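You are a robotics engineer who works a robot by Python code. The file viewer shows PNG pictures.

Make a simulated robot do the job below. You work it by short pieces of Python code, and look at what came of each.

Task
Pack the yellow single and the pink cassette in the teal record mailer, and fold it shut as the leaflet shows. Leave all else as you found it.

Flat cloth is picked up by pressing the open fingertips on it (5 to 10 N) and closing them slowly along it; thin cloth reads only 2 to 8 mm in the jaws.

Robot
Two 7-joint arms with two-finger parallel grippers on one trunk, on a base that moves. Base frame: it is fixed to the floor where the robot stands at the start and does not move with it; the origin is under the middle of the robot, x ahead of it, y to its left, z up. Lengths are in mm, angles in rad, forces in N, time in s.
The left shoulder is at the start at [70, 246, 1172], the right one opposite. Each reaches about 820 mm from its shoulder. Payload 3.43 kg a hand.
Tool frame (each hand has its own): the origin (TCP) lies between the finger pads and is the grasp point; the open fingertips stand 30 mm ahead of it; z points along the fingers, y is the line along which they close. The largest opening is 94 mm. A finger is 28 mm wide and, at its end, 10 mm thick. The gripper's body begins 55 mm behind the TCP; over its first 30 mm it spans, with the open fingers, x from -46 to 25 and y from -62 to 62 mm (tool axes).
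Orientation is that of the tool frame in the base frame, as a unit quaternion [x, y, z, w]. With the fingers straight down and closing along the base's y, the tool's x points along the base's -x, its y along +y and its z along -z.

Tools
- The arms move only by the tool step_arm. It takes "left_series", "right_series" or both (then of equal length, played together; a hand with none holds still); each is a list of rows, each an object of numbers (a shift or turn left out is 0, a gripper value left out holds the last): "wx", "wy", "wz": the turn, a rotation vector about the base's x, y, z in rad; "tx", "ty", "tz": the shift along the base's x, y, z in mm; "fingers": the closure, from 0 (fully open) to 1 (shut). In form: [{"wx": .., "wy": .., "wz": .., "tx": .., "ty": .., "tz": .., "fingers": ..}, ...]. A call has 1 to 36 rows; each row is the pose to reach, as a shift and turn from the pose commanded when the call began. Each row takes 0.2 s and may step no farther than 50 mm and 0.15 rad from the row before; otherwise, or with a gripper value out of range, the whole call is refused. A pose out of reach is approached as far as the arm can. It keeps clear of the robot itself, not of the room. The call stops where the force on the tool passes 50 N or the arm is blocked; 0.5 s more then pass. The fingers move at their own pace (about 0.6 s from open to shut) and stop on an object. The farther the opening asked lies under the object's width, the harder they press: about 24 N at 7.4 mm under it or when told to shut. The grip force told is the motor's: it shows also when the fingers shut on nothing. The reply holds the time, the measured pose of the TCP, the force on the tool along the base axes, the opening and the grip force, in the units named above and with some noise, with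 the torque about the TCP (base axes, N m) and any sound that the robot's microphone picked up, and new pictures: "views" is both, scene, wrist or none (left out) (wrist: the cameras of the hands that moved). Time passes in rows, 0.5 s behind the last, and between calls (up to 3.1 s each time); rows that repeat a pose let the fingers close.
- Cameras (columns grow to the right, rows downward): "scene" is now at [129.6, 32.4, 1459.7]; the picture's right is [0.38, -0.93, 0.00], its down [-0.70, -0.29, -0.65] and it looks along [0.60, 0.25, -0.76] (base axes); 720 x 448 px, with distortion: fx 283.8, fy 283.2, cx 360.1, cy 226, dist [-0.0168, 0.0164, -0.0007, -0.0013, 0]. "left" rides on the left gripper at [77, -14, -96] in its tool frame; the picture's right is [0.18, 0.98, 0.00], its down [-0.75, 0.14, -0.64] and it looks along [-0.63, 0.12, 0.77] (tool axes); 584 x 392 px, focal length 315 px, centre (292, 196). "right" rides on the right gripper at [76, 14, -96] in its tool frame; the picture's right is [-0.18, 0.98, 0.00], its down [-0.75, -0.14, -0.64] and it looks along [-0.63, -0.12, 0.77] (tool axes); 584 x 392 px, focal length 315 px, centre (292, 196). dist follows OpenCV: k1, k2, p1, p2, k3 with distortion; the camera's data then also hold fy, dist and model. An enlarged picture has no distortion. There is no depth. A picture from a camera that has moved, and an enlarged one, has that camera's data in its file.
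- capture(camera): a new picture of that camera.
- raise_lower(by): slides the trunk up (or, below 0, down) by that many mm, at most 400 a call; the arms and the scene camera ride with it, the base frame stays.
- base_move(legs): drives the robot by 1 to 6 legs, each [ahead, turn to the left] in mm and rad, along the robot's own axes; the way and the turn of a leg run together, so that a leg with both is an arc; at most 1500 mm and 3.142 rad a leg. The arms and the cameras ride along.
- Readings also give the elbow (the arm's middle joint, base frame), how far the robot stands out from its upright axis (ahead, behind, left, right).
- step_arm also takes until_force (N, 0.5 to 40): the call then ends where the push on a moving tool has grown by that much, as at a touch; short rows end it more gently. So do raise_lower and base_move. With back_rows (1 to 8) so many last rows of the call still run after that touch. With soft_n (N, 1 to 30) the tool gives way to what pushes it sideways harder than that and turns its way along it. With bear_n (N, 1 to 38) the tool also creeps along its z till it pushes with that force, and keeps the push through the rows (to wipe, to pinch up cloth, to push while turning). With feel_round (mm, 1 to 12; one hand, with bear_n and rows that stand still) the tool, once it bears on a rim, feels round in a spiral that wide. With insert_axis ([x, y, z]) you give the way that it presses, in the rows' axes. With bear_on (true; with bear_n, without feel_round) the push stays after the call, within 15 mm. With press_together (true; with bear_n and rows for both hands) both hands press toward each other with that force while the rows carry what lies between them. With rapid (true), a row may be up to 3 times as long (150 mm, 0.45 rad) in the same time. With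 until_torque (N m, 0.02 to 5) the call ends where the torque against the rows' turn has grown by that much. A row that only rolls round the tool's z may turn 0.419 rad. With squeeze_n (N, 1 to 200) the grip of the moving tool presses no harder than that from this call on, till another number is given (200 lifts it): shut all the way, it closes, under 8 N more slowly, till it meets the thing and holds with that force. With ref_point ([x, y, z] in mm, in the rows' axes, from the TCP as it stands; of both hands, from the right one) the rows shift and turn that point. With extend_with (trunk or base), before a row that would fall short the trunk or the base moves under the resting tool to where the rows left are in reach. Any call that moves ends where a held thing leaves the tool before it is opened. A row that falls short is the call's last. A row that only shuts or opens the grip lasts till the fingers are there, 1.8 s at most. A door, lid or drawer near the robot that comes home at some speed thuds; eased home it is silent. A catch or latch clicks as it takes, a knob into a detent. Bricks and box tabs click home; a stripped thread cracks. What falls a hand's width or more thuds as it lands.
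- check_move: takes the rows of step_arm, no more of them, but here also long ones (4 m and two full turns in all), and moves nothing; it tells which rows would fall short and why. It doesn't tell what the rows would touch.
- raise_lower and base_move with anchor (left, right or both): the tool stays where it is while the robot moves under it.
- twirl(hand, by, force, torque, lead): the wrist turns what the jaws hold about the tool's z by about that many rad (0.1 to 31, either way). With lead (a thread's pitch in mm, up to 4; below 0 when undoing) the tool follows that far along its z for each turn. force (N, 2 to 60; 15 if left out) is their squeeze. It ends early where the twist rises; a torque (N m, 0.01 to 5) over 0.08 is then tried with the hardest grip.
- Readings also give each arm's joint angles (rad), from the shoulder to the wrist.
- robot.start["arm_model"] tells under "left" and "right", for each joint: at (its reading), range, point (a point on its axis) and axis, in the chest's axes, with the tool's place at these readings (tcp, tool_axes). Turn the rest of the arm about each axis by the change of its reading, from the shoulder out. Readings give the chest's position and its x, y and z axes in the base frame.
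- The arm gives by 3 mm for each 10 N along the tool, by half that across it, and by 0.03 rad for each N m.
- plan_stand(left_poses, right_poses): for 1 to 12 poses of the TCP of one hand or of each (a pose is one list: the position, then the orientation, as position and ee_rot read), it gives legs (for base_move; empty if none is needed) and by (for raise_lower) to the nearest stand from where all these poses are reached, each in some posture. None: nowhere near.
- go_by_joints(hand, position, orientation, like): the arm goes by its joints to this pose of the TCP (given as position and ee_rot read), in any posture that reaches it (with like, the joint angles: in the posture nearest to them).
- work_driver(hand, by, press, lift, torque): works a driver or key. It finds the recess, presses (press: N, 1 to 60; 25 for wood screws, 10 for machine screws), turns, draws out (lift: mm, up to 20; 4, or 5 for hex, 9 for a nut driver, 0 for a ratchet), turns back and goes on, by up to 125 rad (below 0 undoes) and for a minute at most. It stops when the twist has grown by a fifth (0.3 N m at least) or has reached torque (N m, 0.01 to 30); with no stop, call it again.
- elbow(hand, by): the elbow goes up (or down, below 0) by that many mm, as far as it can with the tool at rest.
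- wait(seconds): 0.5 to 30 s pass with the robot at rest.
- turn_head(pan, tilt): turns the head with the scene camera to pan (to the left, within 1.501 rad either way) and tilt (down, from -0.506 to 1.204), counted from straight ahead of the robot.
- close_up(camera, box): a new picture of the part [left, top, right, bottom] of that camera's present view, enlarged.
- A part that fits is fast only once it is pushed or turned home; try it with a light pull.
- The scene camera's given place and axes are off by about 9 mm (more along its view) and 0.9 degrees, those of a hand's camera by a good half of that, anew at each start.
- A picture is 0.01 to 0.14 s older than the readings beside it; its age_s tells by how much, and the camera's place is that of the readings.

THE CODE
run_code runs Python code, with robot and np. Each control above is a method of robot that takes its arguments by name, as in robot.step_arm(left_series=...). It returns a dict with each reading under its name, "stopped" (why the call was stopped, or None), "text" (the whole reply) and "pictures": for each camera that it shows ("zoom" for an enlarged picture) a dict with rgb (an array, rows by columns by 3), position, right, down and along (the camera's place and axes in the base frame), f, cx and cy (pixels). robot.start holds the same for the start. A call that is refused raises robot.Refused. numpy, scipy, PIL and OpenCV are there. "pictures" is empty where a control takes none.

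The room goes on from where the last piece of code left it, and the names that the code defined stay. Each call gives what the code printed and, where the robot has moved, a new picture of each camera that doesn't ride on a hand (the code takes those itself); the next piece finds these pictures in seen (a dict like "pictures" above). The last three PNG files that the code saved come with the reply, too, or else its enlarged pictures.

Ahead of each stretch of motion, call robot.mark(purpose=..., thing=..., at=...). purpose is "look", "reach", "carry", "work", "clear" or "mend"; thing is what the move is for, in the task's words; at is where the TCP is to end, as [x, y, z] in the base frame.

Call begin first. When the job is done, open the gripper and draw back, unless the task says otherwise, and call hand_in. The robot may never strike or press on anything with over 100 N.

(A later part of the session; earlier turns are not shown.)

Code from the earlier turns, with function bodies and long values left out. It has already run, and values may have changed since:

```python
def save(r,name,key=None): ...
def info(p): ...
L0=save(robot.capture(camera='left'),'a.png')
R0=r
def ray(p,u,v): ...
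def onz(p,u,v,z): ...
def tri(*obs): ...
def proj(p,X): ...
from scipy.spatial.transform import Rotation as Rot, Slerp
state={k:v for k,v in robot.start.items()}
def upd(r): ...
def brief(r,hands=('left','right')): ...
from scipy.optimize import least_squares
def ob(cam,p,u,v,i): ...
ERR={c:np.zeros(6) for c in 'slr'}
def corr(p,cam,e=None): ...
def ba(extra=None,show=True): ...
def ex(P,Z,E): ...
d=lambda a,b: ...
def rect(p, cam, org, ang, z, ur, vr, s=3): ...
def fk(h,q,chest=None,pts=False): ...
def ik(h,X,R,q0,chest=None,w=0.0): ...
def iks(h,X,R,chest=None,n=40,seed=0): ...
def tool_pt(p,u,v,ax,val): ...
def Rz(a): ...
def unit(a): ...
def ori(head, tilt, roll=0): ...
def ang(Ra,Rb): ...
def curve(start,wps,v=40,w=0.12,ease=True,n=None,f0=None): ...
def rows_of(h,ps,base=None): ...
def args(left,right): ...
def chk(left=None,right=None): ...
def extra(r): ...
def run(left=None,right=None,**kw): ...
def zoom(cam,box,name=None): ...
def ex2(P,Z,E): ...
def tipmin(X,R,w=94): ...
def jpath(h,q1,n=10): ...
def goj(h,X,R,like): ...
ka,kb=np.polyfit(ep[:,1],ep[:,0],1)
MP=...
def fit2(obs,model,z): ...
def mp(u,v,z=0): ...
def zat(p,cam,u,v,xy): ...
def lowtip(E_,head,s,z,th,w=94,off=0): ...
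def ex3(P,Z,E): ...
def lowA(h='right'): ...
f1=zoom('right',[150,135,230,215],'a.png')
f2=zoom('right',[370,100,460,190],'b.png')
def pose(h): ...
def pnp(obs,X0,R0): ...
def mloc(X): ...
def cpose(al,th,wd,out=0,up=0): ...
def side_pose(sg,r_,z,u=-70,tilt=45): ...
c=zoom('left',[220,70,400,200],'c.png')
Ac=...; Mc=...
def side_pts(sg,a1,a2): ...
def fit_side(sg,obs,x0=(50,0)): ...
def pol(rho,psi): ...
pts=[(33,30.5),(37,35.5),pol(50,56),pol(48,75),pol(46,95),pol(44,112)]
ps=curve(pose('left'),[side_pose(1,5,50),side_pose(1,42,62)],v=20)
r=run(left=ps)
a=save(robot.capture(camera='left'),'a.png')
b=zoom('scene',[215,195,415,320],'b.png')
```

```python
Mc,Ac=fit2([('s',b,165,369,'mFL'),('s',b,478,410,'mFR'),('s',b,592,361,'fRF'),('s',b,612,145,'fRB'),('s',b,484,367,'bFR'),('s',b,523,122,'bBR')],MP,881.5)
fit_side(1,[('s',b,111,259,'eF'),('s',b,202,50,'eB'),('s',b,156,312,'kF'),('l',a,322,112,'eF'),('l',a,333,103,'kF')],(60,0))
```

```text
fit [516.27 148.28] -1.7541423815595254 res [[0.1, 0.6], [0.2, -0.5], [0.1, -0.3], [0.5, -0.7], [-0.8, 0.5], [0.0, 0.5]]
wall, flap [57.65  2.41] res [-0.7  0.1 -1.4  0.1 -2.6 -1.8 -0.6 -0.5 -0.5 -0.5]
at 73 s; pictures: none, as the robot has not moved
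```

```python
def fpose(sg,r_,z,u=-35,wd=94):
    # upright open hand; (r_,z) = bottom edge of the working finger's outer face (the one toward the box middle)
    R=ori(Ac,0);return mp(u,sg*(96.5+r_+wd/2+10),z-0.9+30),R
X,R=pose('right');print(mloc(X))
Xh=mp(25,-35,34.0);Rh=ori(Ac,0);dz=np.array([0,0,4.])
pr=curve((X,R),[(X+[0,0,4]+dz,R),(Xh+[0,0,4]+dz,Rh),(Xh+dz+[0,0,.5],Rh)],n=12)
Xl,Rl=pose('left');X1,R1_=fpose(1,52,50)
pl=curve((Xl,Rl),[(X1+[0,10,12],Slerp([0,1],Rot.from_matrix([Rl,R1_]))(.8).as_matrix(),.2),(X1,R1_,0.)],v=25,w=.125,f0=1.)
print(len(pl),[round(min(mloc(p[0]+p[1]@[x,y*(94*(1-p[2])/2+10),30])[1] for x in(-14,14) for y in(-1,1))-96.5) for p in pl])
if chk(left=pl,right=pr):
    robot.mark(purpose='reach',thing='left flap of the mailer',at=X1.round().tolist());r=run(left=pl,right=pr)
    X,R=pose('right');print(mloc(X))
    robot.mark(purpose='work',thing='teal record mailer',at=X.round().tolist())
    r=run(right=[(X-[0,0,2],R,None),(X-[0,0,4],R,None),(X-[0,0,4],R,None),(X-[0,0,4],R,None)],bear_n=20,bear_on=True)
a=save(robot.capture(camera='left'),'a.png');b=zoom('scene',[215,195,415,320],'b.png')
```

```text
[-1.7  16.09 32.73]
16 [46, 52, 59, 64, 67, 70, 71, 71, 71, 70, 68, 66, 63, 58, 54, 52]
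CHECK: every row is in reach
t 77.1 stopped None
left [488.5, 354.2, 959.5] [0.012, 1.0, 0.0, -0.001] F [0.2, 0.7, 0.3] T [0.02, 0.0, -0.01] w 91.9 g 0.0 
   q [2.014, 0.873, 0.944, 1.784, -0.911, -1.485, 0.976] elb [202.9, 503.5, 1248.7]
right [539.2, 113.2, 915.9] [0.015, 1.0, -0.001, 0.001] F [0.4, 0.0, 1.0] T [-0.06, 0.01, -0.01] w 63.1 g 23.8 
   q [2.143, -0.126, 0.602, 1.459, -0.342, -0.981, 1.386] elb [400.7, -115.7, 1310.3]
  >> left joints allow a turn about the tool's z of: [4.189, -3.316]
  >> right joints allow a turn about the tool's z of: [1.222, -5.061]
[ 24.34 -34.75  34.05]
t 78.0 stopped None
right [540.5, 113.7, 914.4] [0.015, 1.0, 0.002, 0.003] F [-0.9, -0.7, 20.3] T [-0.12, 0.07, 0.03] w 63.1 g 24.0 
   q [2.136, -0.131, 0.599, 1.45, -0.342, -0.977, 1.381] elb [404.3, -113.0, 1309.7]
  >> right joints allow a turn about the tool's z of: [1.222, -5.061]
at 78 s; pictures: scene, a.png, b.png
```

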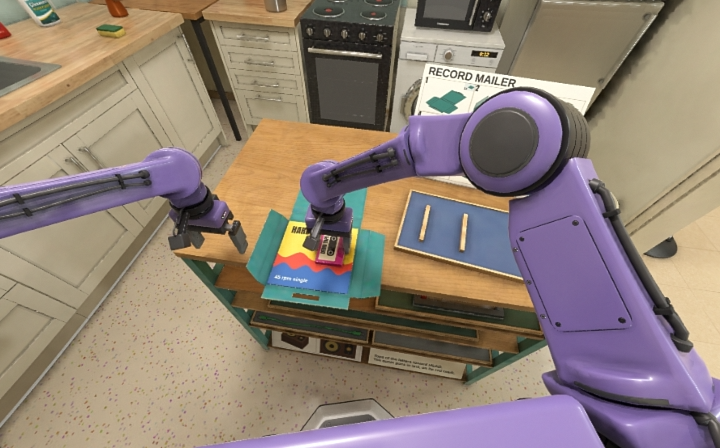

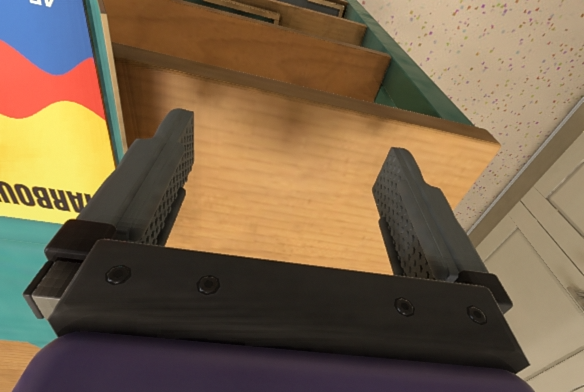

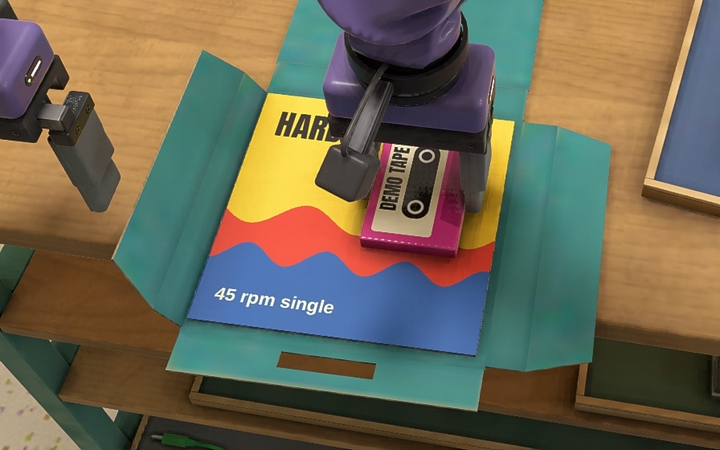

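```python
def onflap(a1,a2,s,t=0.9):
    a1,al=np.radians(a1),np.radians(a1+a2)
    return 25*np.array([np.cos(a1),np.sin(a1)])+s*np.array([np.cos(al),np.sin(al)])+t*np.array([np.sin(al),-np.cos(al)])
wd=state['left_width']
pts=[(34,49),onflap(70,8,30),onflap(90,18,31),onflap(112,30,32),onflap(128,42,33)]
print(np.round(pts))
ps=curve(pose('left'),[fpose(1,*p,wd=wd) for p in pts],v=11)
if chk(left=ps):
    robot.mark(purpose='work',thing='left wall and flap of the mailer',at=ps[-1][0].round().tolist());r=run(left=ps+[ps[-1]]*2)
print(r['right_wrist_force'])
a=save(robot.capture(camera='left'),'a.png');b=zoom('scene',[235,205,375,310],'b.png')
```

```text
[[ 34.  49.]
 [ 16.  53.]
 [ -9.  55.]
 [-34.  44.]
 [-48.  26.]]
CHECK: every row is in reach
t 81.1 stopped None
left [485.6, 256.2, 939.1] [0.014, 1.0, 0.001, -0.001] F [0.6, 2.7, 2.6] T [-0.05, -0.01, 0.02] w 93.5 g 0.0 
   q [1.969, 0.648, 0.969, 1.827, -0.942, -1.377, 1.18] elb [254.5, 461.9, 1252.9]
  >> left joints allow a turn about the tool's z of: [4.363, -2.967]
[-0.9, -2.8, 19.5]
at 81 s; pictures: scene, a.png, b.png
```

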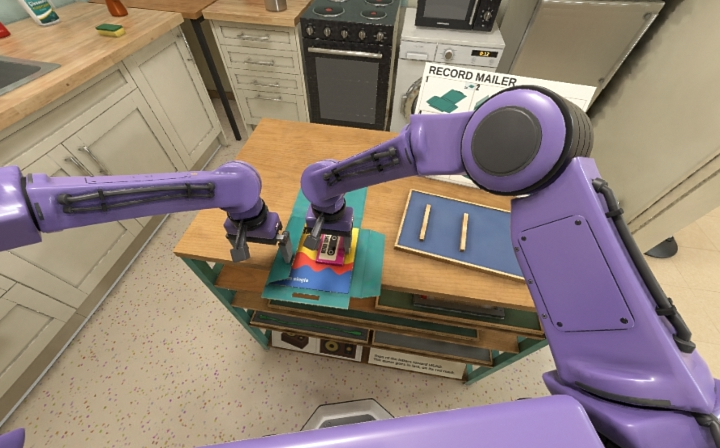

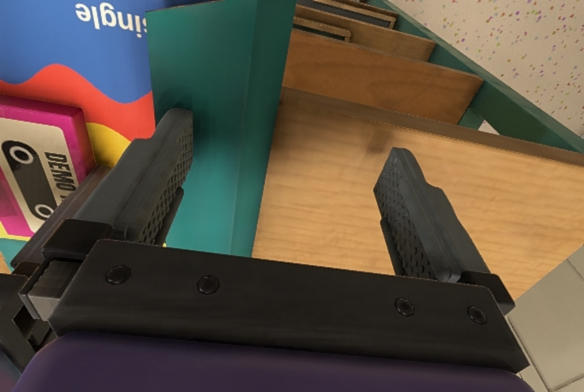

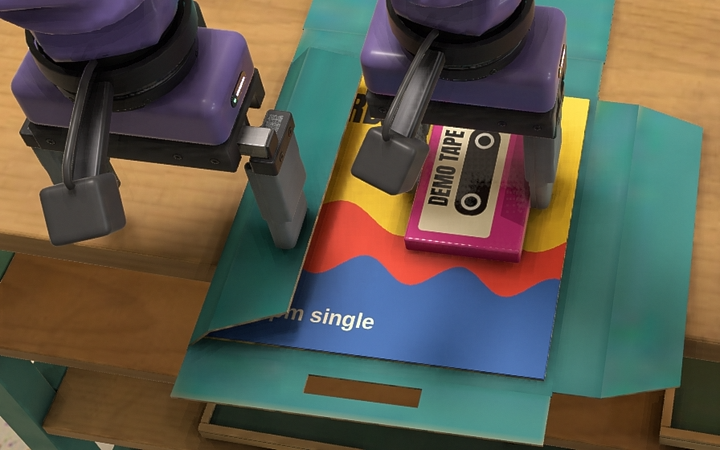

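```python
print(proj(corr(b,'s'),[mp(-123.5,96),mp(-123.5,-96),mp(-95,96.5),mp(-83,-161.3)]))
fit_side(1,[('s',b,288,313,'eF'),('s',b,211,331,'kF'),('l',a,146,13,'eF'),('s',b,307,49,'kB')],(128,42))
print('single',[mloc(onz(corr(b,'s'),*uv,884.5)) for uv in[(545,378),(589,99)]])
X,R=pose('left');print(mloc(X)-[0,96.5+10+state['left_width']/2,29.1])
```

```text
[[171.41 395.1 ]
 [542.61 444.02]
 [188.92 344.23]
 [679.06 385.41]]
wall, flap [117.08  48.32] res [-4.6 -2.6 -4.6 -1.4 -1.8 -3.  -2.1 -1.7]
single [array([-89.7 , -92.06,   3.  ]), array([ 93.36, -91.03,   3.  ])]
[-34.2  -46.89  28.39]
at 81 s; pictures: none, as the robot has not moved
```

```python
g1=zoom('left',[140,95,240,162],'a.png');g2=zoom('left',[350,135,450,202],'b.png');g3=zoom('scene',[255,255,315,300],'c.png')
```

```text
at 81 s; pictures: a.png, b.png, c.png
```

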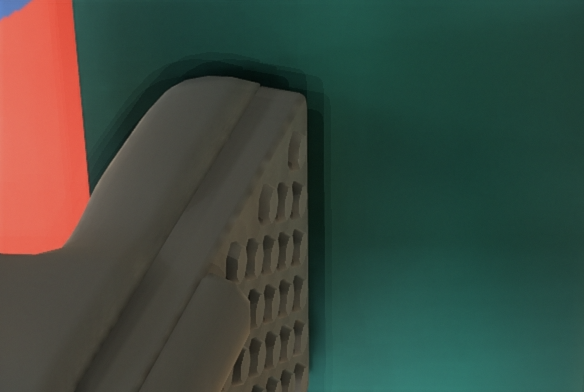

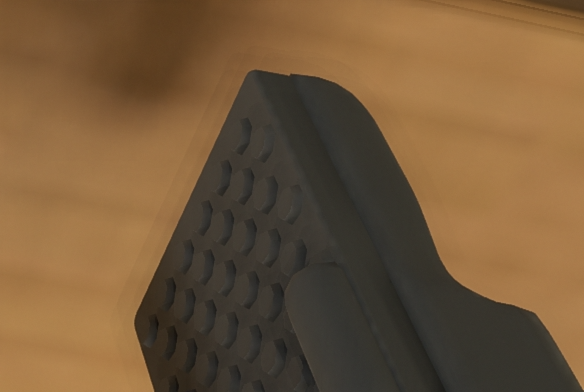

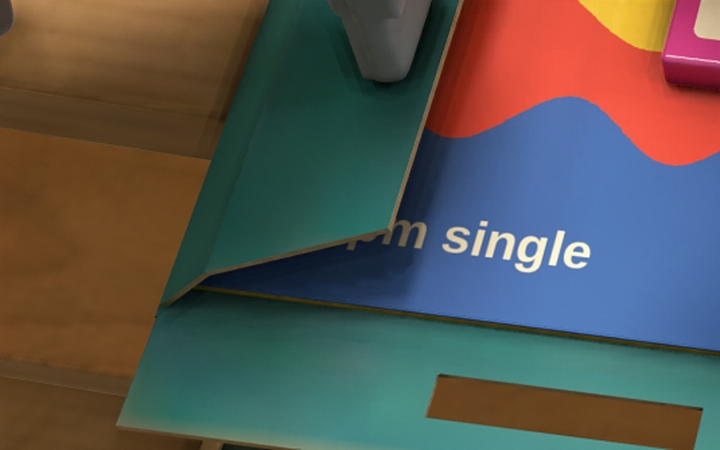

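```python
def toolcam(p,cam):
    q={k:v for k,v in p.items() if k!='rgb'};sg=1 if cam=='l' else -1
    T0=np.diag([-1.,1,-1]);src=L0 if cam=='l' else R0
    q['position']=np.array([76.5,-14.2*sg,-96.3])
    q['right']=np.array([0.1847*sg,0.9828,0]);q['down']=np.array([-0.7533,0.1416*sg,-0.6422]);q['along']=np.array([-0.6312,0.1185*sg,0.7666]);return q
TOBS=[('l',toolcam(g1,'l'),306,93,(13.3,-46.8,30)),('l',toolcam(g2,'l'),250,68,(13.3,46.8,30)),('l',toolcam(g2,'l'),133,323,(-13.3,46.8,30)),
      ('r',toolcam(f1,'r'),287,74,(13.3,-46.7,30)),('r',toolcam(f1,'r'),386,287,(-13.3,-46.7,30)),('r',toolcam(f2,'r'),209,66,(13.3,46.7,30)),('r',toolcam(f2,'r'),203,281,(-13.3,46.7,30))]
def tres(E): return np.concatenate([(proj(corr(p,c,E[c]),X)[0]-[u,v])/(p['f']*.003) for c,p,u,v,X in TOBS])
print('before',tres(ERR).round(1))
def ex4(P,Z,E): return ex3(P,Z,E)+list(tres(E))
E,P2,Z2=ba(ex4,show=False);print(Z2,{k:np.round(v,4).tolist() for k,v in E.items()});print(tres(E).round(1))
ERR.update(E)
Mc,Ac=fit2([('s',b,170,395,'mFL'),('s',b,543,445,'mFR'),('s',b,680,386,'fRF'),('s',b,703,127,'fRB'),('s',b,550,393,'bFR')],MP,881.5)
fit_side(1,[('s',g3,387,228,'eF'),('s',g3,206,272,'kF'),('s',b,307,49,'kB')],(128,42))
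fit_side(1,[('s',g3,387,228,'eF'),('s',g3,206,272,'kF'),('l',a,146,13,'eF'),('s',b,307,49,'kB')],(128,42))
print(mloc(tri((corr(g3,'s'),387,228),(corr(a,'l'),146,13))[0]))
```

```text
before [-2.3 -5.2  3.5 -5.4  3.3 -4.7  3.4 -2.2  2.7 -2.7 -2.6 -2.1 -2.  -1.6]
{'T': np.float64(878.6772621126182), 'c': np.float64(900.696460131988), 'm': np.float64(881.1998672404761), 's': np.float64(906.0883002938705), 't': np.float64(893.0426280718116)} {'s': [2.5572, 1.9967, -16.9224, 0.0082, 0.0146, -0.014], 'l': [0.2531, -1.4075, -5.8772, -0.0021, 0.0014, -0.0053], 'r': [-1.0412, -3.2706, -3.2093, -0.0009, 0.0013, 0.0013]}
[-0.4  0.5  0.1 -0.   0.4 -1.   1.6 -0.6  1.2 -0.8 -1.1 -0.3 -0.9  0.6]
fit [516.07 148.81] -1.6543604348399386 res [[0.1, 0.3], [-0.3, -0.4], [-0.1, -0.5], [1.3, -0.3], [-1.0, 0.8]]
wall, flap [127.85  40.24] res [-0.1  0.  -0.4  0.1  0.6 -0.4]
wall, flap [124.96  48.97] res [ 0.1  1.3 -1.3 -0.2 -0.4  0.1 -0.1 -0.8]
[-82.74  42.72  26.1 ]
at 81 s; pictures: none, as the robot has not moved
```

```python
wd=state['left_width']
pts=[onflap(a1,a2,25)-[10,0] for a1,a2 in[(125,57),(117,77),(104,101),(88,120),(75,134)]];print(np.round(pts,1))
ps=curve(pose('left'),[fpose(1,*p,wd=wd) for p in pts],v=5.5)
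r=run(left=ps+[ps[-1]]*2)
print(r['right_wrist_force'])
a=save(robot.capture(camera='left'),'a.png');b=zoom('scene',[235,205,375,310],'b.png');g3=zoom('scene',[255,255,315,300],'c.png')
X,R=pose('left');print(mloc(X)-[0,96.5+state['left_width']/2,29.1])
```

```text
[[-49.4  20.5]
 [-45.8  17.1]
 [-39.1  14.5]
 [-31.6  14. ]
 [-25.8  12.8]]
t 83.4 stopped None
left [484.3, 273.9, 927.0] [0.018, 1.0, -0.012, 0.001] F [-0.5, -4.8, 11.1] T [-0.72, 0.1, -0.03] w 94.1 g 0.0 
   q [1.932, 0.71, 0.97, 1.82, -0.977, -1.354, 1.112] elb [244.4, 476.8, 1243.0]
  >> left joints allow a turn about the tool's z of: [4.363, -3.142]
[0.7, -1.3, 19.0]
[-35.1  -19.52  17.04]
at 83 s; pictures: scene, a.png, b.png, c.png
```

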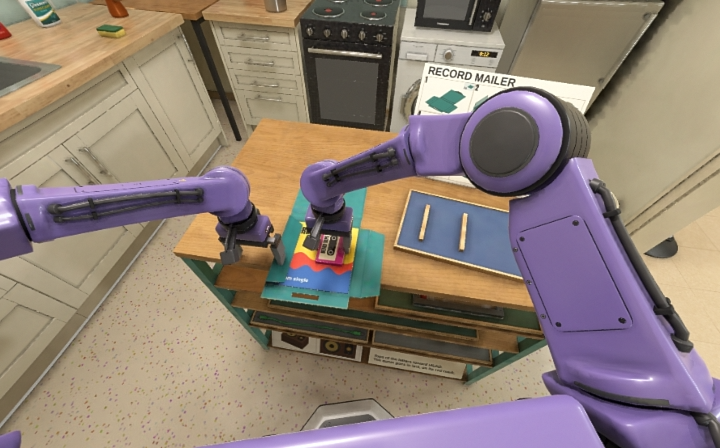

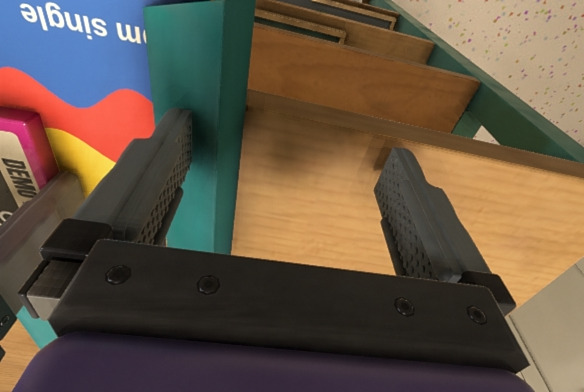

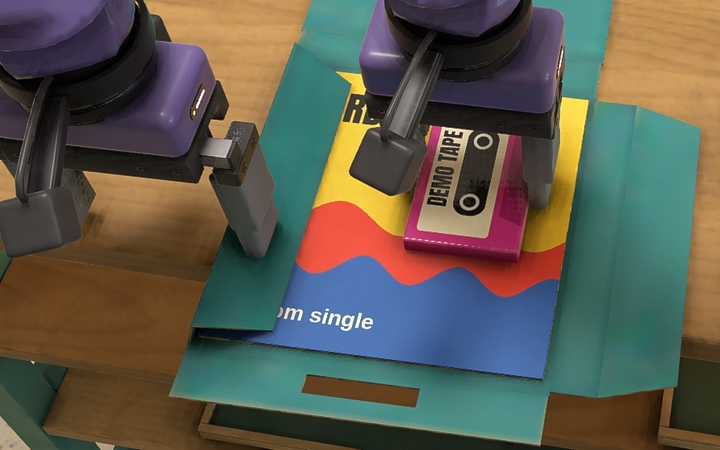

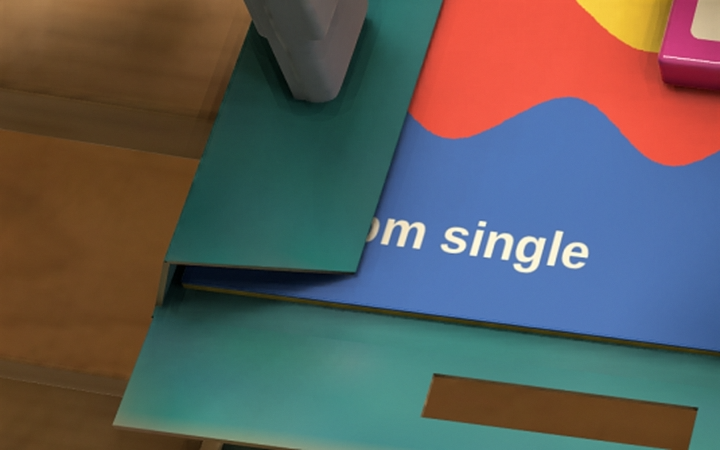

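```python
Mc,Ac=fit2([('s',b,168,395,'mFL'),('s',b,541,445,'mFR'),('s',b,677,387,'fRF'),('s',b,700,128,'fRB'),('s',b,548,393,'bFR')],MP,881.5)
fit_side(1,[('s',g3,356,272,'eF'),('s',g3,166,263,'kF'),('s',b,296,43,'kB'),('s',b,349,80,'eB')],(100,100))
fit_side(1,[('s',g3,356,272,'eF'),('s',g3,166,263,'kF'),('s',b,296,43,'kB'),('s',b,349,80,'eB'),('l',a,144,6,'eF')],(100,100))
X,R=pose('left');print(mloc(X+R@[0,-47,30])-[0,96.5,-.9])
```

```text
fit [515.83 148.99] -1.6837844881759474 res [[0.3, 0.6], [-0.2, -0.7], [-0.5, -0.4], [1.2, 0.1], [-0.8, 0.5]]
wall, flap [108.82  95.79] res [-0.  -0.8 -0.4 -0.2 -0.7  0.4  1.2  1.2]
wall, flap [111.97 100.46] res [-0.3  1.   0.7  0.1  0.2  0.7  0.8  3.3 -0.2  2.6]
[-35.17 -20.36  18.18]
at 83 s; pictures: none, as the robot has not moved
```

```python
X,R=pose('left');ev=Rz(Ac)@[0,1,0]
ps=[(X+ev*o+[0,0,z],R,None) for o,z in[(0,-1.5),(1.5,-3),(4,-3.3),(7,-3.3),(9,-3.3),(9,-3.3),(9,-3.3)]]
r=run(left=ps)
print(r['right_wrist_force'])
a=save(robot.capture(camera='left'),'a.png');b=zoom('scene',[235,205,375,310],'b.png');g3=zoom('scene',[255,255,315,300],'c.png')
X,R=pose('left');print(mloc(X+R@[0,-47,30])-[0,96.5,-.9])
```

```text
t 85.0 stopped None
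left [485.4, 282.2, 927.5] [0.018, 1.0, -0.016, 0.002] F [0.1, -4.3, 17.3] T [-0.98, 0.21, -0.04] w 94.1 g 0.1 
   q [1.934, 0.733, 0.965, 1.817, -0.972, -1.353, 1.082] elb [240.3, 478.7, 1240.7]
  >> left joints allow a turn about the tool's z of: [4.363, -3.142]
[1.9, -1.8, 20.6]
[-34.98 -12.11  18.83]
at 85 s; pictures: scene, a.png, b.png, c.png
```

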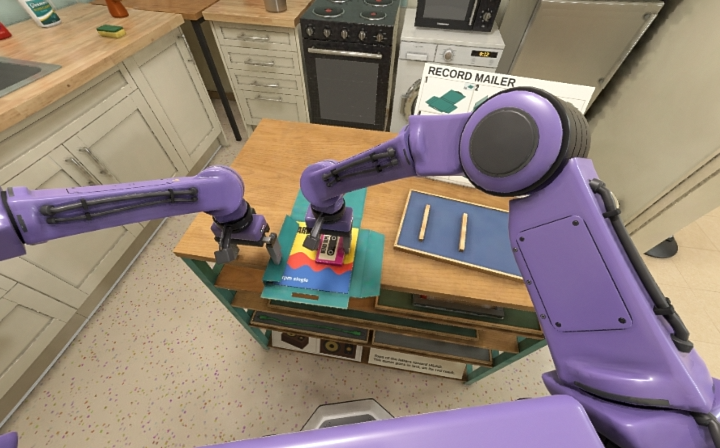

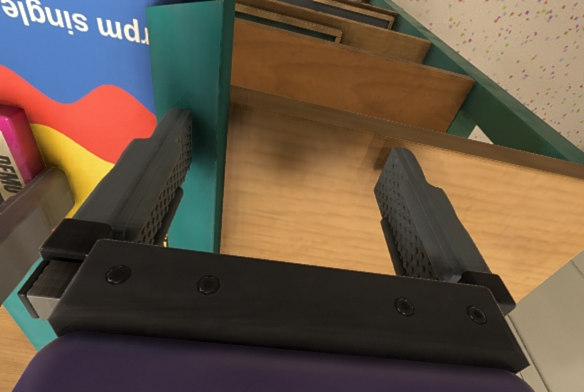

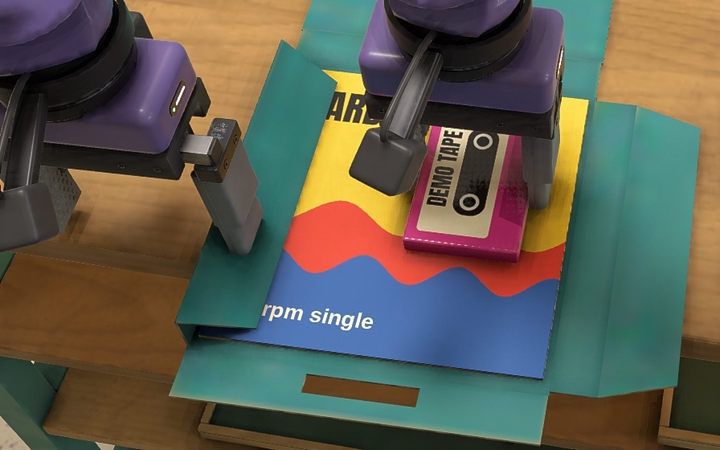

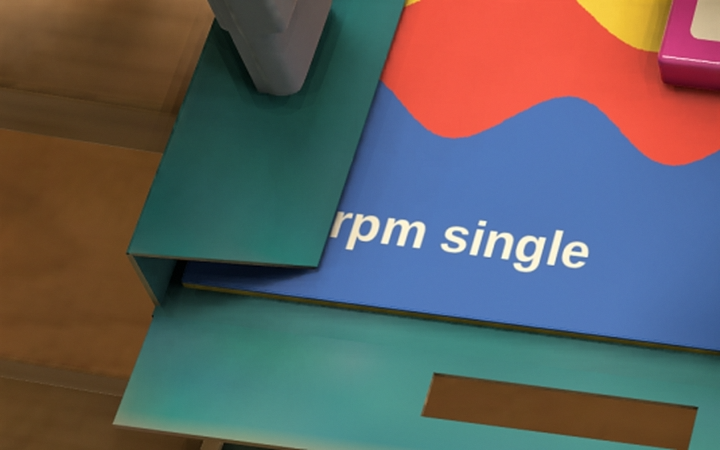

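```python
fit_side(1,[('s',g3,318,267,'eF'),('s',g3,128,254,'kF'),('s',b,282,41,'kB'),('s',b,336,80,'eB')],(100,100))
fit_side(1,[('s',g3,318,267,'eF'),('s',g3,128,254,'kF'),('s',b,282,41,'kB'),('s',b,336,80,'eB'),('l',a,147,6,'eF')],(100,100))
```

```text
wall, flap [ 90.26 117.98] res [-0.1 -0.6 -0.2 -0.1 -0.4 -0.1  0.7  0.9]
wall, flap [ 90.14 121.37] res [-0.7  0.  -0.2 -0.1 -0.4 -0.1  0.1  1.6 -0.2  0. ]
at 85 s; pictures: none, as the robot has not moved
```

```python
X,R=pose('left');R1_=ori(Ac,0)
ps=[(X+ev*o+[0,0,z],R,None) for o,z in[(2.5,.5),(5,.5),(5,.5),(5,.5),(5,4),(4,14),(4,30),(8,50),(18,68),(28,75)]]
robot.mark(purpose='work',thing='left wall and flap of the mailer',at=ps[-1][0].round().tolist())
r=run(left=ps)
a=save(robot.capture(camera='left'),'a.png');b=zoom('scene',[235,205,375,310],'b.png');g3=zoom('scene',[245,250,315,302],'c.png')
```

```text
t 88.4 stopped None
left [489.3, 314.3, 993.9] [0.018, 1.0, 0.0, 0.001] F [-0.4, -0.5, 0.8] T [0.02, 0.05, 0.01] w 94.1 g 0.1 
   q [2.073, 0.799, 0.979, 1.812, -0.826, -1.536, 1.066] elb [214.9, 491.5, 1264.6]
  >> left joints allow a turn about the tool's z of: [4.363, -3.142]
at 88 s; pictures: scene, a.png, b.png, c.png
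```

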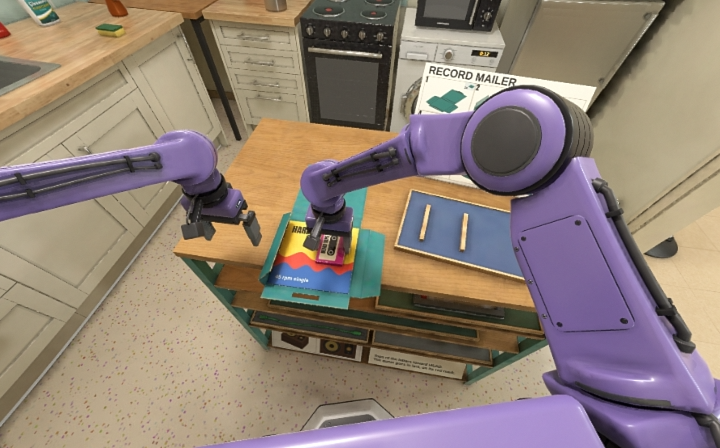

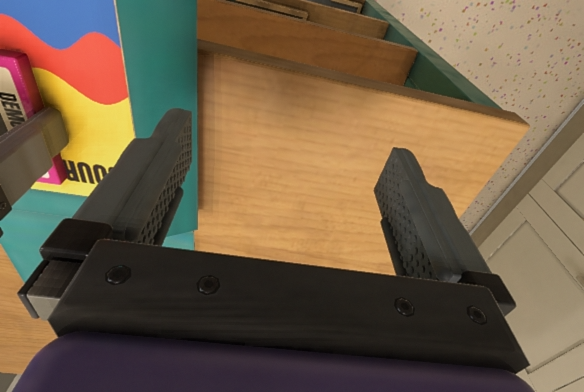

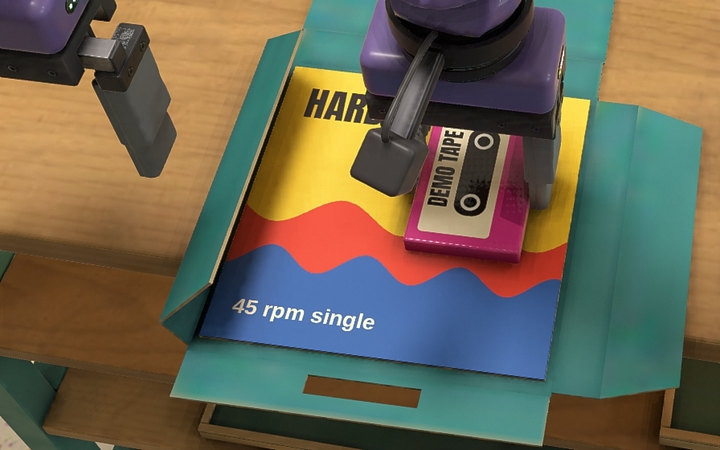

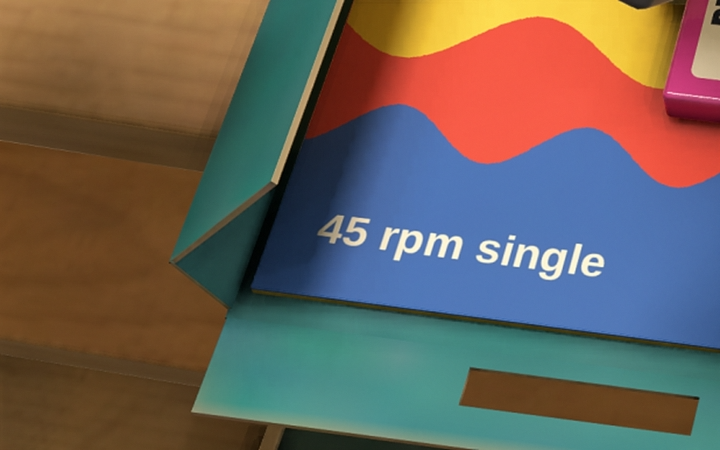

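```python
Mc,Ac=fit2([('s',b,170,395,'mFL'),('s',b,543,445,'mFR'),('s',b,679,386,'fRF'),('s',b,702,127,'fRB'),('s',b,550,393,'bFR')],MP,881.5)
fit_side(1,[('s',g3,275,183,'eF'),('s',g3,173,263,'kF'),('s',b,269,39,'kB'),('s',b,302,31,'eB')],(70,70))
print('single',[mloc(onz(corr(b,'s'),*uv,884.5)) for uv in[(545,378),(589,99),(200,336),(295,67)]])
```

```text
fit [516.2  149.13] -1.5972868816779993 res [[0.3, 0.2], [-0.3, -0.5], [-0.2, -0.2], [1.2, -0.1], [-1.0, 0.6]]
wall, flap [70.19 66.78] res [ 0.1 -0.4 -0.  -0.3 -0.2  0.5  0.2 -0. ]
single [array([-89.55, -92.36,   3.  ]), array([ 93.4 , -91.46,   3.  ]), array([-90.65,  90.59,   3.  ]), array([92.5 , 91.51,  3.  ])]
at 88 s; pictures: none, as the robot has not moved
```

```python
X,R=pose('right');print(mloc(X));dz=np.array([0,0,5.5]);Xh=mp(2,0,34.0);Rh=ori(Ac,0)
pr=curve((X,R),[(X+[0,0,4]+dz,R),(Xh+[0,0,4]+dz,Rh),(Xh+dz+[0,0,0],Rh)],n=9)
pr+=[(pr[-1][0],Rh,.2),(pr[-1][0]+[0,0,1],Rh,.15),(pr[-1][0]+[0,0,8],Rh,.15),(pr[-1][0]+[0,0,25],Rh,.15)]
if chk(right=pr):
    robot.mark(purpose='carry',thing='pink cassette',at=Xh.round().tolist());r=run(right=pr)
def wpose(sg,r_,z,t,wd,u):
    R=ori(Ac-90*sg,t,-90*sg);return mp(u,sg*(96.5+r_),z-0.9)-R@[0,-sg*(wd/2+10),30],R,1-wd/94
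X,R=pose('right')
w1=wpose(-1,82,30,45,0,-77);w2=wpose(-1,74,-11,45,0,-77)
pr=curve((X,R),[(X+[-5,-15,28],R,.15),(X+[-55,-150,25],ori(Ac+90,25,90),.8),w1,w2],v=32,f0=.15)
Xl,Rl=pose('left');Xp_=mp(25,14,15+30+7)
pl=[(Xl,Rl,0.)]*3+curve((Xl,Rl),[(Xp_+[-8,45,55],ori(Ac,0),1.),(Xp_,ori(Ac,0),1.)],v=28,f0=0.)
print(len(pr),len(pl),[round(tipmin(p[0],p[1],94*(1-p[2]))) for p in pr],[round(np.linalg.norm(p[0]-q[0])) for p,q in zip(pl,pr)])
chk(left=pl,right=pr)
```

```text
[ 23.13 -35.93  34.15]
CHECK: every row is in reach
t 91.7 stopped None
right [519.4, 150.3, 934.0] [0.013, 1.0, -0.001, -0.004] F [0.2, 0.6, -0.1] T [0.0, 0.01, 0.0] w 80.1 g 0.0 
   q [2.173, -0.206, 0.649, 1.401, -0.251, -1.056, 1.429] elb [387.2, -91.5, 1315.6]
  >> right joints allow a turn about the tool's z of: [0.698, -5.061]
12 12 [916, 932, 928, 925, 924, 924, 923, 917, 906, 891, 868, 855] [177, 185, 207, 226, 239, 247, 253, 262, 269, 261, 248, 241]
CHECK: every row is in reach
at 92 s; pictures: scene
```

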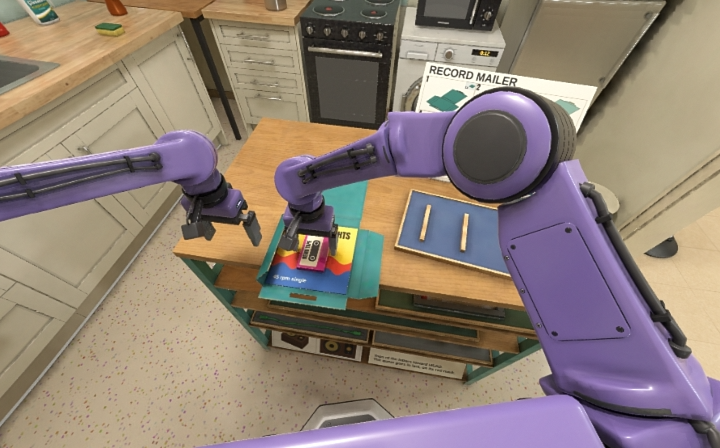

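```python
b=zoom('scene',[235,205,385,318],'b.png')
print({k:proj(corr(b,'s'),mp(*v))[0].round().tolist() for k,v in MP.items()})
print([ (mloc(p[0])[1].round(),round(tipmin(p[0],p[1]))) for p in pl])
```

```text
{'bBL': [274.0, 62.0], 'bBR': [561.0, 94.0], 'bFL': [180.0, 322.0], 'bFR': [518.0, 366.0], 'fLB': [173.0, 65.0], 'fLF': [77.0, 289.0], 'fRB': [658.0, 120.0], 'fRF': [637.0, 360.0], 'lBL': [354.0, -160.0], 'lBR': [597.0, -135.0], 'mFL': [163.0, 370.0], 'mFR': [510.0, 415.0]}
[(np.float64(166.0), 961), (np.float64(166.0), 961), (np.float64(166.0), 961), (np.float64(156.0), 961), (np.float64(135.0), 961), (np.float64(110.0), 961), (np.float64(87.0), 960), (np.float64(66.0), 959), (np.float64(47.0), 954), (np.float64(30.0), 933), (np.float64(19.0), 913), (np.float64(14.0), 904)]
at 92 s; pictures: b.png
```

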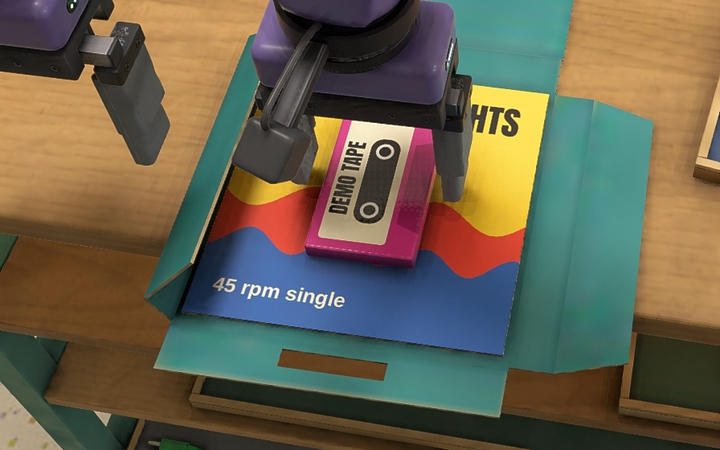

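```python
Mc,Ac=fit2([('s',b,153,368,'mFL'),('s',b,499,416,'mFR'),('s',b,628,364,'fRF'),('s',b,652,122,'fRB'),('s',b,508,367,'bFR'),('s',b,555,96,'bBR')],MP,881.5)
print('single',[mloc(onz(corr(b,'s'),*uv,884.5)) for uv in[(181,311),(503,353),(548,92)]],'cassette',[mloc(onz(corr(b,'s'),*uv,896.5)) for uv in[(305,245),(416,261)]])
def edge_u(v):
    us=np.linspace(-140,40,361);return np.interp(0,[mp(u,v)[0]-(ka*mp(u,v)[1]+kb) for u in us],us)
print(edge_u(-161),edge_u(-200));UR=edge_u(-200)-21
X,R=pose('right')
w1=wpose(-1,82,30,45,0,UR);w2=wpose(-1,74,-11,45,0,UR)
pr=curve((X,R),[(X+[-5,-15,28],R,.15),(X+[-55,-150,25],ori(Ac+90,25,90),.8),w1,w2],v=28,f0=.15)
Xl,Rl=pose('left');Xp_=mp(25,9,15+30+7)
pl=[(Xl,Rl,0.)]*3+curve((Xl,Rl),[(Xp_+[-8,40,55],ori(Ac,0),1.),(Xp_,ori(Ac,0),1.)],v=26,f0=0.)
if chk(left=pl,right=pr):
    robot.mark(purpose='reach',thing='right wall and flap of the mailer',at=w2[0].round().tolist());r=run(left=pl,right=pr)
    X,R=pose('left');print(mloc(X))
    robot.mark(purpose='work',thing='teal record mailer',at=(X-[0,0,7]).round().tolist())
    r=run(left=[(X-[0,0,z],R,None) for z in(3,6,8,9,9,9)],bear_n=20,bear_on=True)
    print(mloc(pose('left')[0]))
a=save(robot.capture(camera='right'),'a.png');b=zoom('scene',[235,205,425,335],'b.png')
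```

```text
fit [515.53 153.75] -2.0954760820558205 res [[0.1, 0.1], [0.4, -0.1], [-0.7, -0.5], [0.3, 0.2], [0.1, 0.2], [-0.2, 0.1]]
single [array([-89.66,  91.33,   3.  ]), array([-88.51, -92.51,   3.  ]), array([ 95.07, -91.67,   3.  ])] cassette [array([-44.69,  30.19,  15.  ]), array([-45.57, -35.16,  15.  ])]
-52.28685820788778 -53.29199421194405
CHECK: every row is in reach
t 95.5 stopped None
left [537.7, 160.6, 935.6] [0.016, 1.0, -0.001, 0.0] F [-0.2, 0.1, 0.3] T [-0.01, 0.04, 0.02] w 0.0 g 19.2 
   q [1.885, 0.307, 1.035, 1.543, -0.843, -1.372, 1.222] elb [313.5, 381.5, 1250.9]
right [432.7, -43.5, 884.9] [0.016, 0.925, 0.38, 0.005] F [-0.4, -0.1, 1.3] T [0.0, 0.0, 0.0] w 0.0 g 18.0 
   q [2.169, 0.965, 0.347, 2.311, -0.916, -0.094, 0.654] elb [369.3, -414.6, 1250.7]
  >> left joints allow a turn about the tool's z of: [4.538, -2.443]
  >> right joints allow a turn about the tool's z of: [4.538, -4.189]
[21.74  8.27 54.37]
t 97.0 stopped None
left [537.5, 160.8, 926.0] [0.017, 1.0, 0.0, 0.001] F [-0.1, 2.2, 20.9] T [0.04, 0.18, -0.02] w 0.0 g 18.6 
   q [1.871, 0.293, 1.019, 1.527, -0.853, -1.349, 1.21] elb [315.5, 375.2, 1246.5]
  >> left joints allow a turn about the tool's z of: [4.538, -2.443]
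[21.64  7.96 44.73]
at 97 s; pictures: scene, a.png, b.png
```

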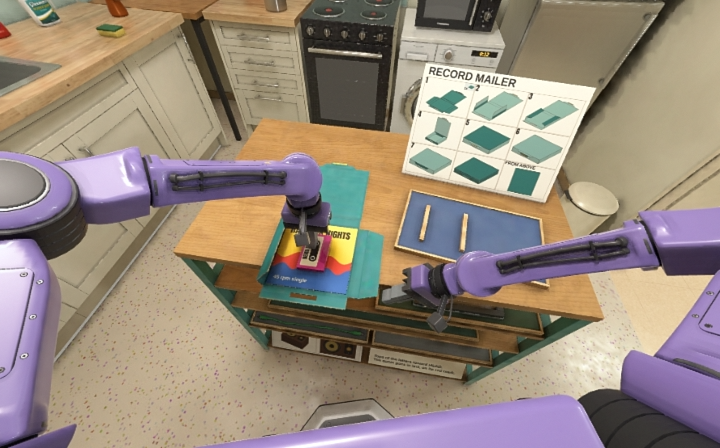

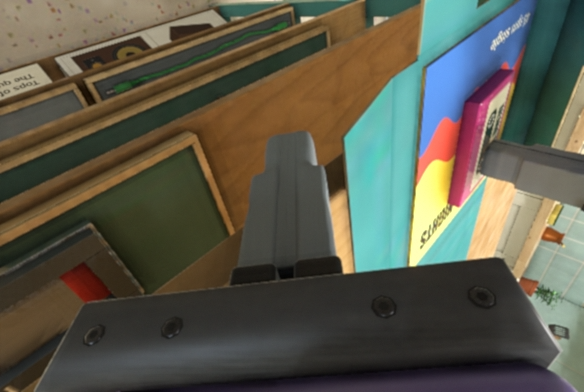

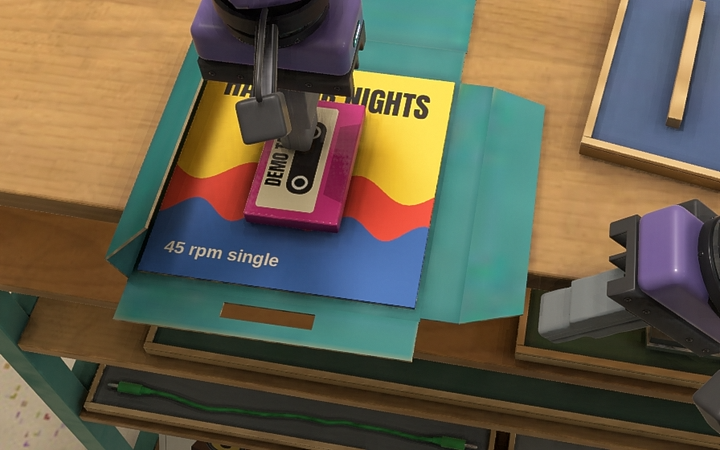

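```python
W=[(62,-11,45,0,UR),(55,-9.5,45,0,UR),(52,6,45,0,UR),(44,21,43,0,UR+2),(34.5,34.5,37,0,UR+6),(25.5,44,29,8,UR+11),(*onflap(75,12,28),19,35,UR+17),(*onflap(95,22,30),8,70,UR+24),(*onflap(113,33,31),1,94,-47),(*onflap(131,45,32),0,94,-45)]
ps=curve(pose('right'),[wpose(-1,*x) for x in W],v=14,w=.07,f0=1.)
print(len(ps))
if chk(right=ps):
    robot.mark(purpose='work',thing='right wall and flap of the mailer',at=ps[-1][0].round().tolist());r=run(right=ps+[ps[-1]]*2)
print(r['left_wrist_force'])
X,R=pose('right');print(mloc(X+R@[0,57,30])+[0,96.5,.9],onflap(131,45,32))
a=save(robot.capture(camera='right'),'a.png');b=zoom('scene',[245,205,385,318],'b.png')
```

```text
18
CHECK: every row is in reach
t 101.0 stopped None
right [468.3, 49.5, 933.8] [0.017, 1.0, 0.003, 0.002] F [-0.9, -2.2, 2.0] T [0.06, 0.06, 0.09] w 93.7 g 0.1 
   q [2.423, -0.051, 0.56, 1.916, -0.363, -0.745, 1.37] elb [364.0, -146.8, 1372.9]
  >> right joints allow a turn about the tool's z of: [1.047, -5.236]
[0.6, 3.0, 19.3]
[-42.87  47.55  23.99] [-48.26  22.  ]
at 101 s; pictures: scene, a.png, b.png
```

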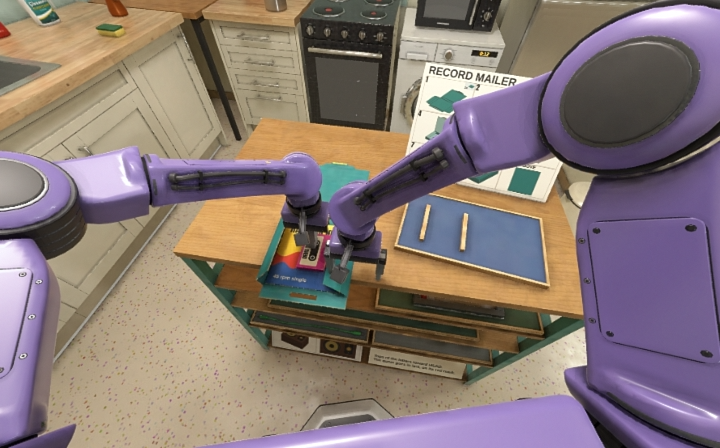

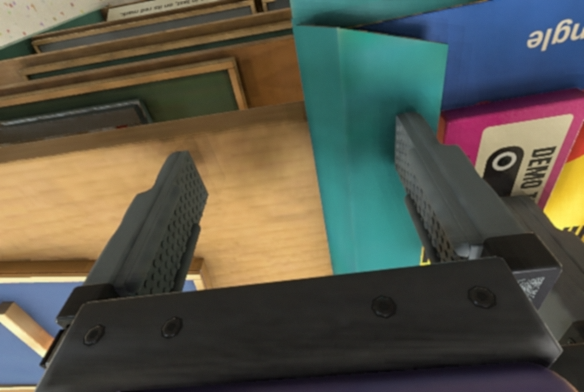

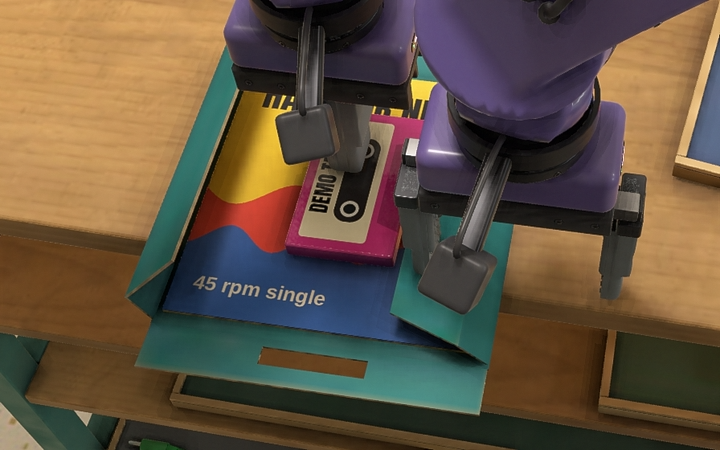

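```python
print(proj(corr(b,'s'),[mp(-123.5,96),mp(-123.5,-96)]))
fit_side(-1,[('s',b,390,313,'eF'),('s',b,464,350,'kF'),('r',a,447,44,'eF'),('r',a,337,27,'kF')],(128,42))
print(mloc(tri((corr(b,'s'),390,313),(corr(a,'r'),447,44))[0]),'cassette',mloc(onz(corr(b,'s'),395,259,896.5)),'single',mloc(onz(corr(b,'s'),163,306,884.5)))
```

```text
[[134.16 365.71]
 [478.65 413.84]]
wall, flap [129.57  47.27] res [ 0.2  0.5 -2.4 -1.9  0.1  0.1  1.4  3.9]
[-82.61 -40.4   21.3 ] cassette [-45.72 -34.53  15.  ] single [-87.9   91.29   3.  ]
at 101 s; pictures: none, as the robot has not moved
```

```python
pts=[(-37,18.5),(-33,14),(-26,11.5),(-18,11),(-10,11),(-3.5,11)]
ps=curve(pose('right'),[wpose(-1,p[0]-10,p[1],0,93.7,-43)[:2] for p in pts],v=5.5)
r=run(right=ps+[ps[-1]]*2)
print(r['left_wrist_force'])
X,R=pose('right');print(mloc(X+R@[0,47,30])+[0,96.5,.9])
a=save(robot.capture(camera='right'),'a.png');b=zoom('scene',[245,205,385,318],'b.png')
```

```text
t 103.5 stopped None
right [467.5, 15.8, 926.0] [0.018, 1.0, 0.011, 0.001] F [1.1, 0.0, 11.8] T [0.57, -0.05, -0.03] w 94.2 g 0.0 
   q [2.442, 0.007, 0.499, 2.004, -0.414, -0.661, 1.314] elb [366.2, -164.5, 1379.0]
  >> right joints allow a turn about the tool's z of: [1.396, -5.061]
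[1.8, 1.8, 20.3]
[-42.95   4.97  15.93]
at 104 s; pictures: scene, a.png, b.png
```

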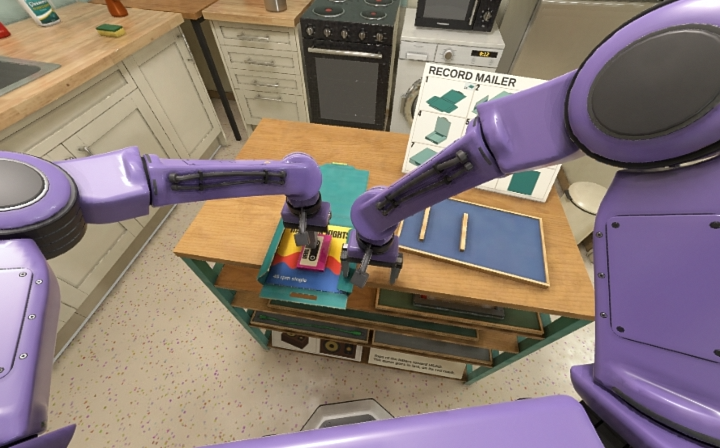

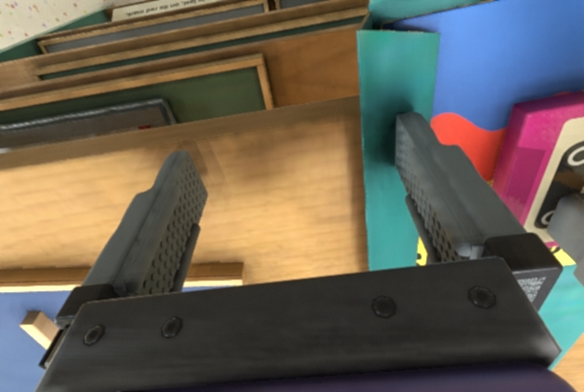

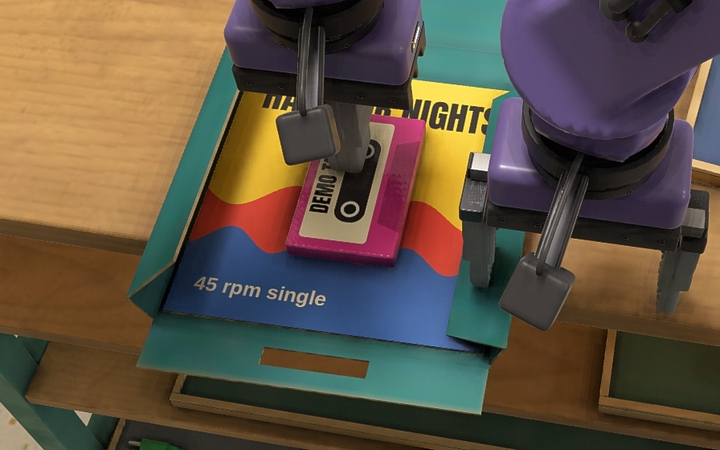

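```python
Mc,Ac=fit2([('s',b,136,366,'mFL'),('s',b,481,414,'mFR')],MP,881.5)
fit_side(-1,[('s',b,446,335,'eF'),('s',b,507,348,'kF'),('r',a,440,34,'eF'),('r',a,358,30,'kF')],(80,130))
def frpose(r_,z,t,v=-45,f=1.):
    R=ori(Ac,t,0);return mp(-96.5-r_,v,z-.9)-R@[-14,0,30],R,f
X,R=pose('right');R0_=ori(Ac,0)
ps=curve((X,R),[(X+[0,0,18],R0_,0.),(X+[-8,-12,58],R0_,0.),(frpose(45,55,22,v=-80)[0],ori(Ac,22),.8),frpose(38,15,35),frpose(33,-10,35)],v=24,f0=0.)
print(len(ps));chk(right=ps)
print(ik('right',*frpose(33,-10,35)[:2],state['right_joint angles']))
for o in iks('right',*frpose(33,-10,35)[:2],n=20): print(round(o[0],2),o[1],o[2].round())
```

```text
fit [515.31 152.6 ] -2.0787324061096615 res [[0.0, 0.1], [-0.0, -0.1]]
wall, flap [ 70.16 138.25] res [ 0.1 -0.  -0.8  0.3 -0.2  1.3  0.6  3.8]
14
CHECK: right hand would fall short: row 13, 14 (row 13: the arm would meet the robot's body; short by 9.0 mm and 0.0 rad; another posture of the arm reaches the last pose; with extend_with the robot looks for a place from which the rows are in reach)
(array([ 2.23, -0.38,  0.95,  2.06, -1.38, -1.25,  2.98]), np.float64(0.01825388240070353), array([ 346.14,  -48.65, 1319.92]))
0.41 [ 1.52  0.01  1.2   2.06  0.2   2.11 -1.48] [ 440. -135. 1150.]
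0.35 [ 1.66 -0.05  1.13  2.06  0.39  1.95 -1.31] [ 436. -119. 1188.]
0.3 [ 1.12  0.12  1.42  2.06 -0.46  2.56 -2.06] [ 419. -171. 1045.]
0.19 [ 1.03  0.13  1.47  2.06 -0.65  2.67 -2.23] [ 407. -177. 1021.]
0.13 [ 0.97  0.13  1.51  2.06 -0.76  2.73 -2.33] [ 399. -180. 1009.]
0.02 [-0.34 -0.28  2.16  2.06  2.84 -2.03  1.49] [  70. -136.  912.]
0.02 [-0.34 -0.28  2.16  2.06  2.84 -2.03  1.49] [  70. -136.  912.]
at 104 s; pictures: scene
```

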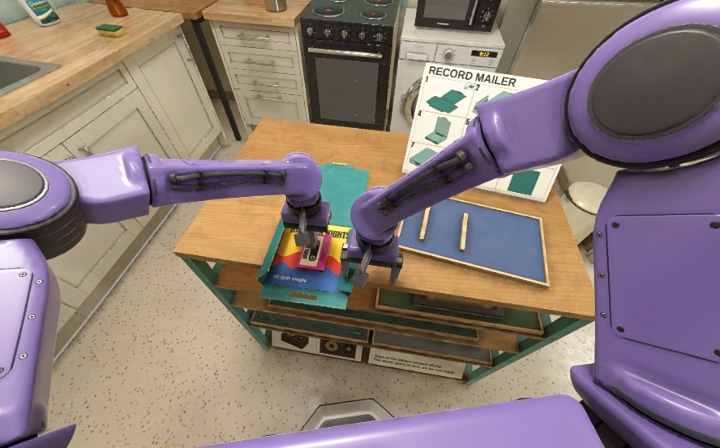

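```python
def Rx(a): return Rot.from_euler('x',a,degrees=True).as_matrix()
def frpose(r_,z,t,v=-45,f=1.,be=38):
    R=ori(Ac,t,0)@Rx(-be);return mp(-96.5-r_,v,z-.9)-R@[-14,-10,30],R,f
print(frpose(0,0,35)[1][:,2],frpose(0,0,35)[1][:,1])
X,R=pose('right')
ps=curve((X,R),[(X+[0,0,18],R0_,0.),(X+[-8,-12,58],R0_,0.),frpose(42,50,22,v=-75,f=.8,be=28),frpose(38,15,35),frpose(33,-11,35)],v=24,f0=0.)
FW=[(26,-11,35),(20.5,-10,35),(18.5,0,35),(15,9.5,35),(12,15.5,34),(6,19.5,32),(-1,20.5,30),(-10.5,18.5,27),(-17,13,25),(-20,9.5,24)]
ps2=curve(ps[-1],[frpose(*x) for x in FW],v=7.5,w=.05)
print(len(ps),len(ps2));chk(right=ps+ps2)
```

```text
[ 0.47  0.6  -0.65] [-0.32  0.8   0.5 ]
14 13
CHECK: every row is in reach
at 104 s; pictures: scene
```

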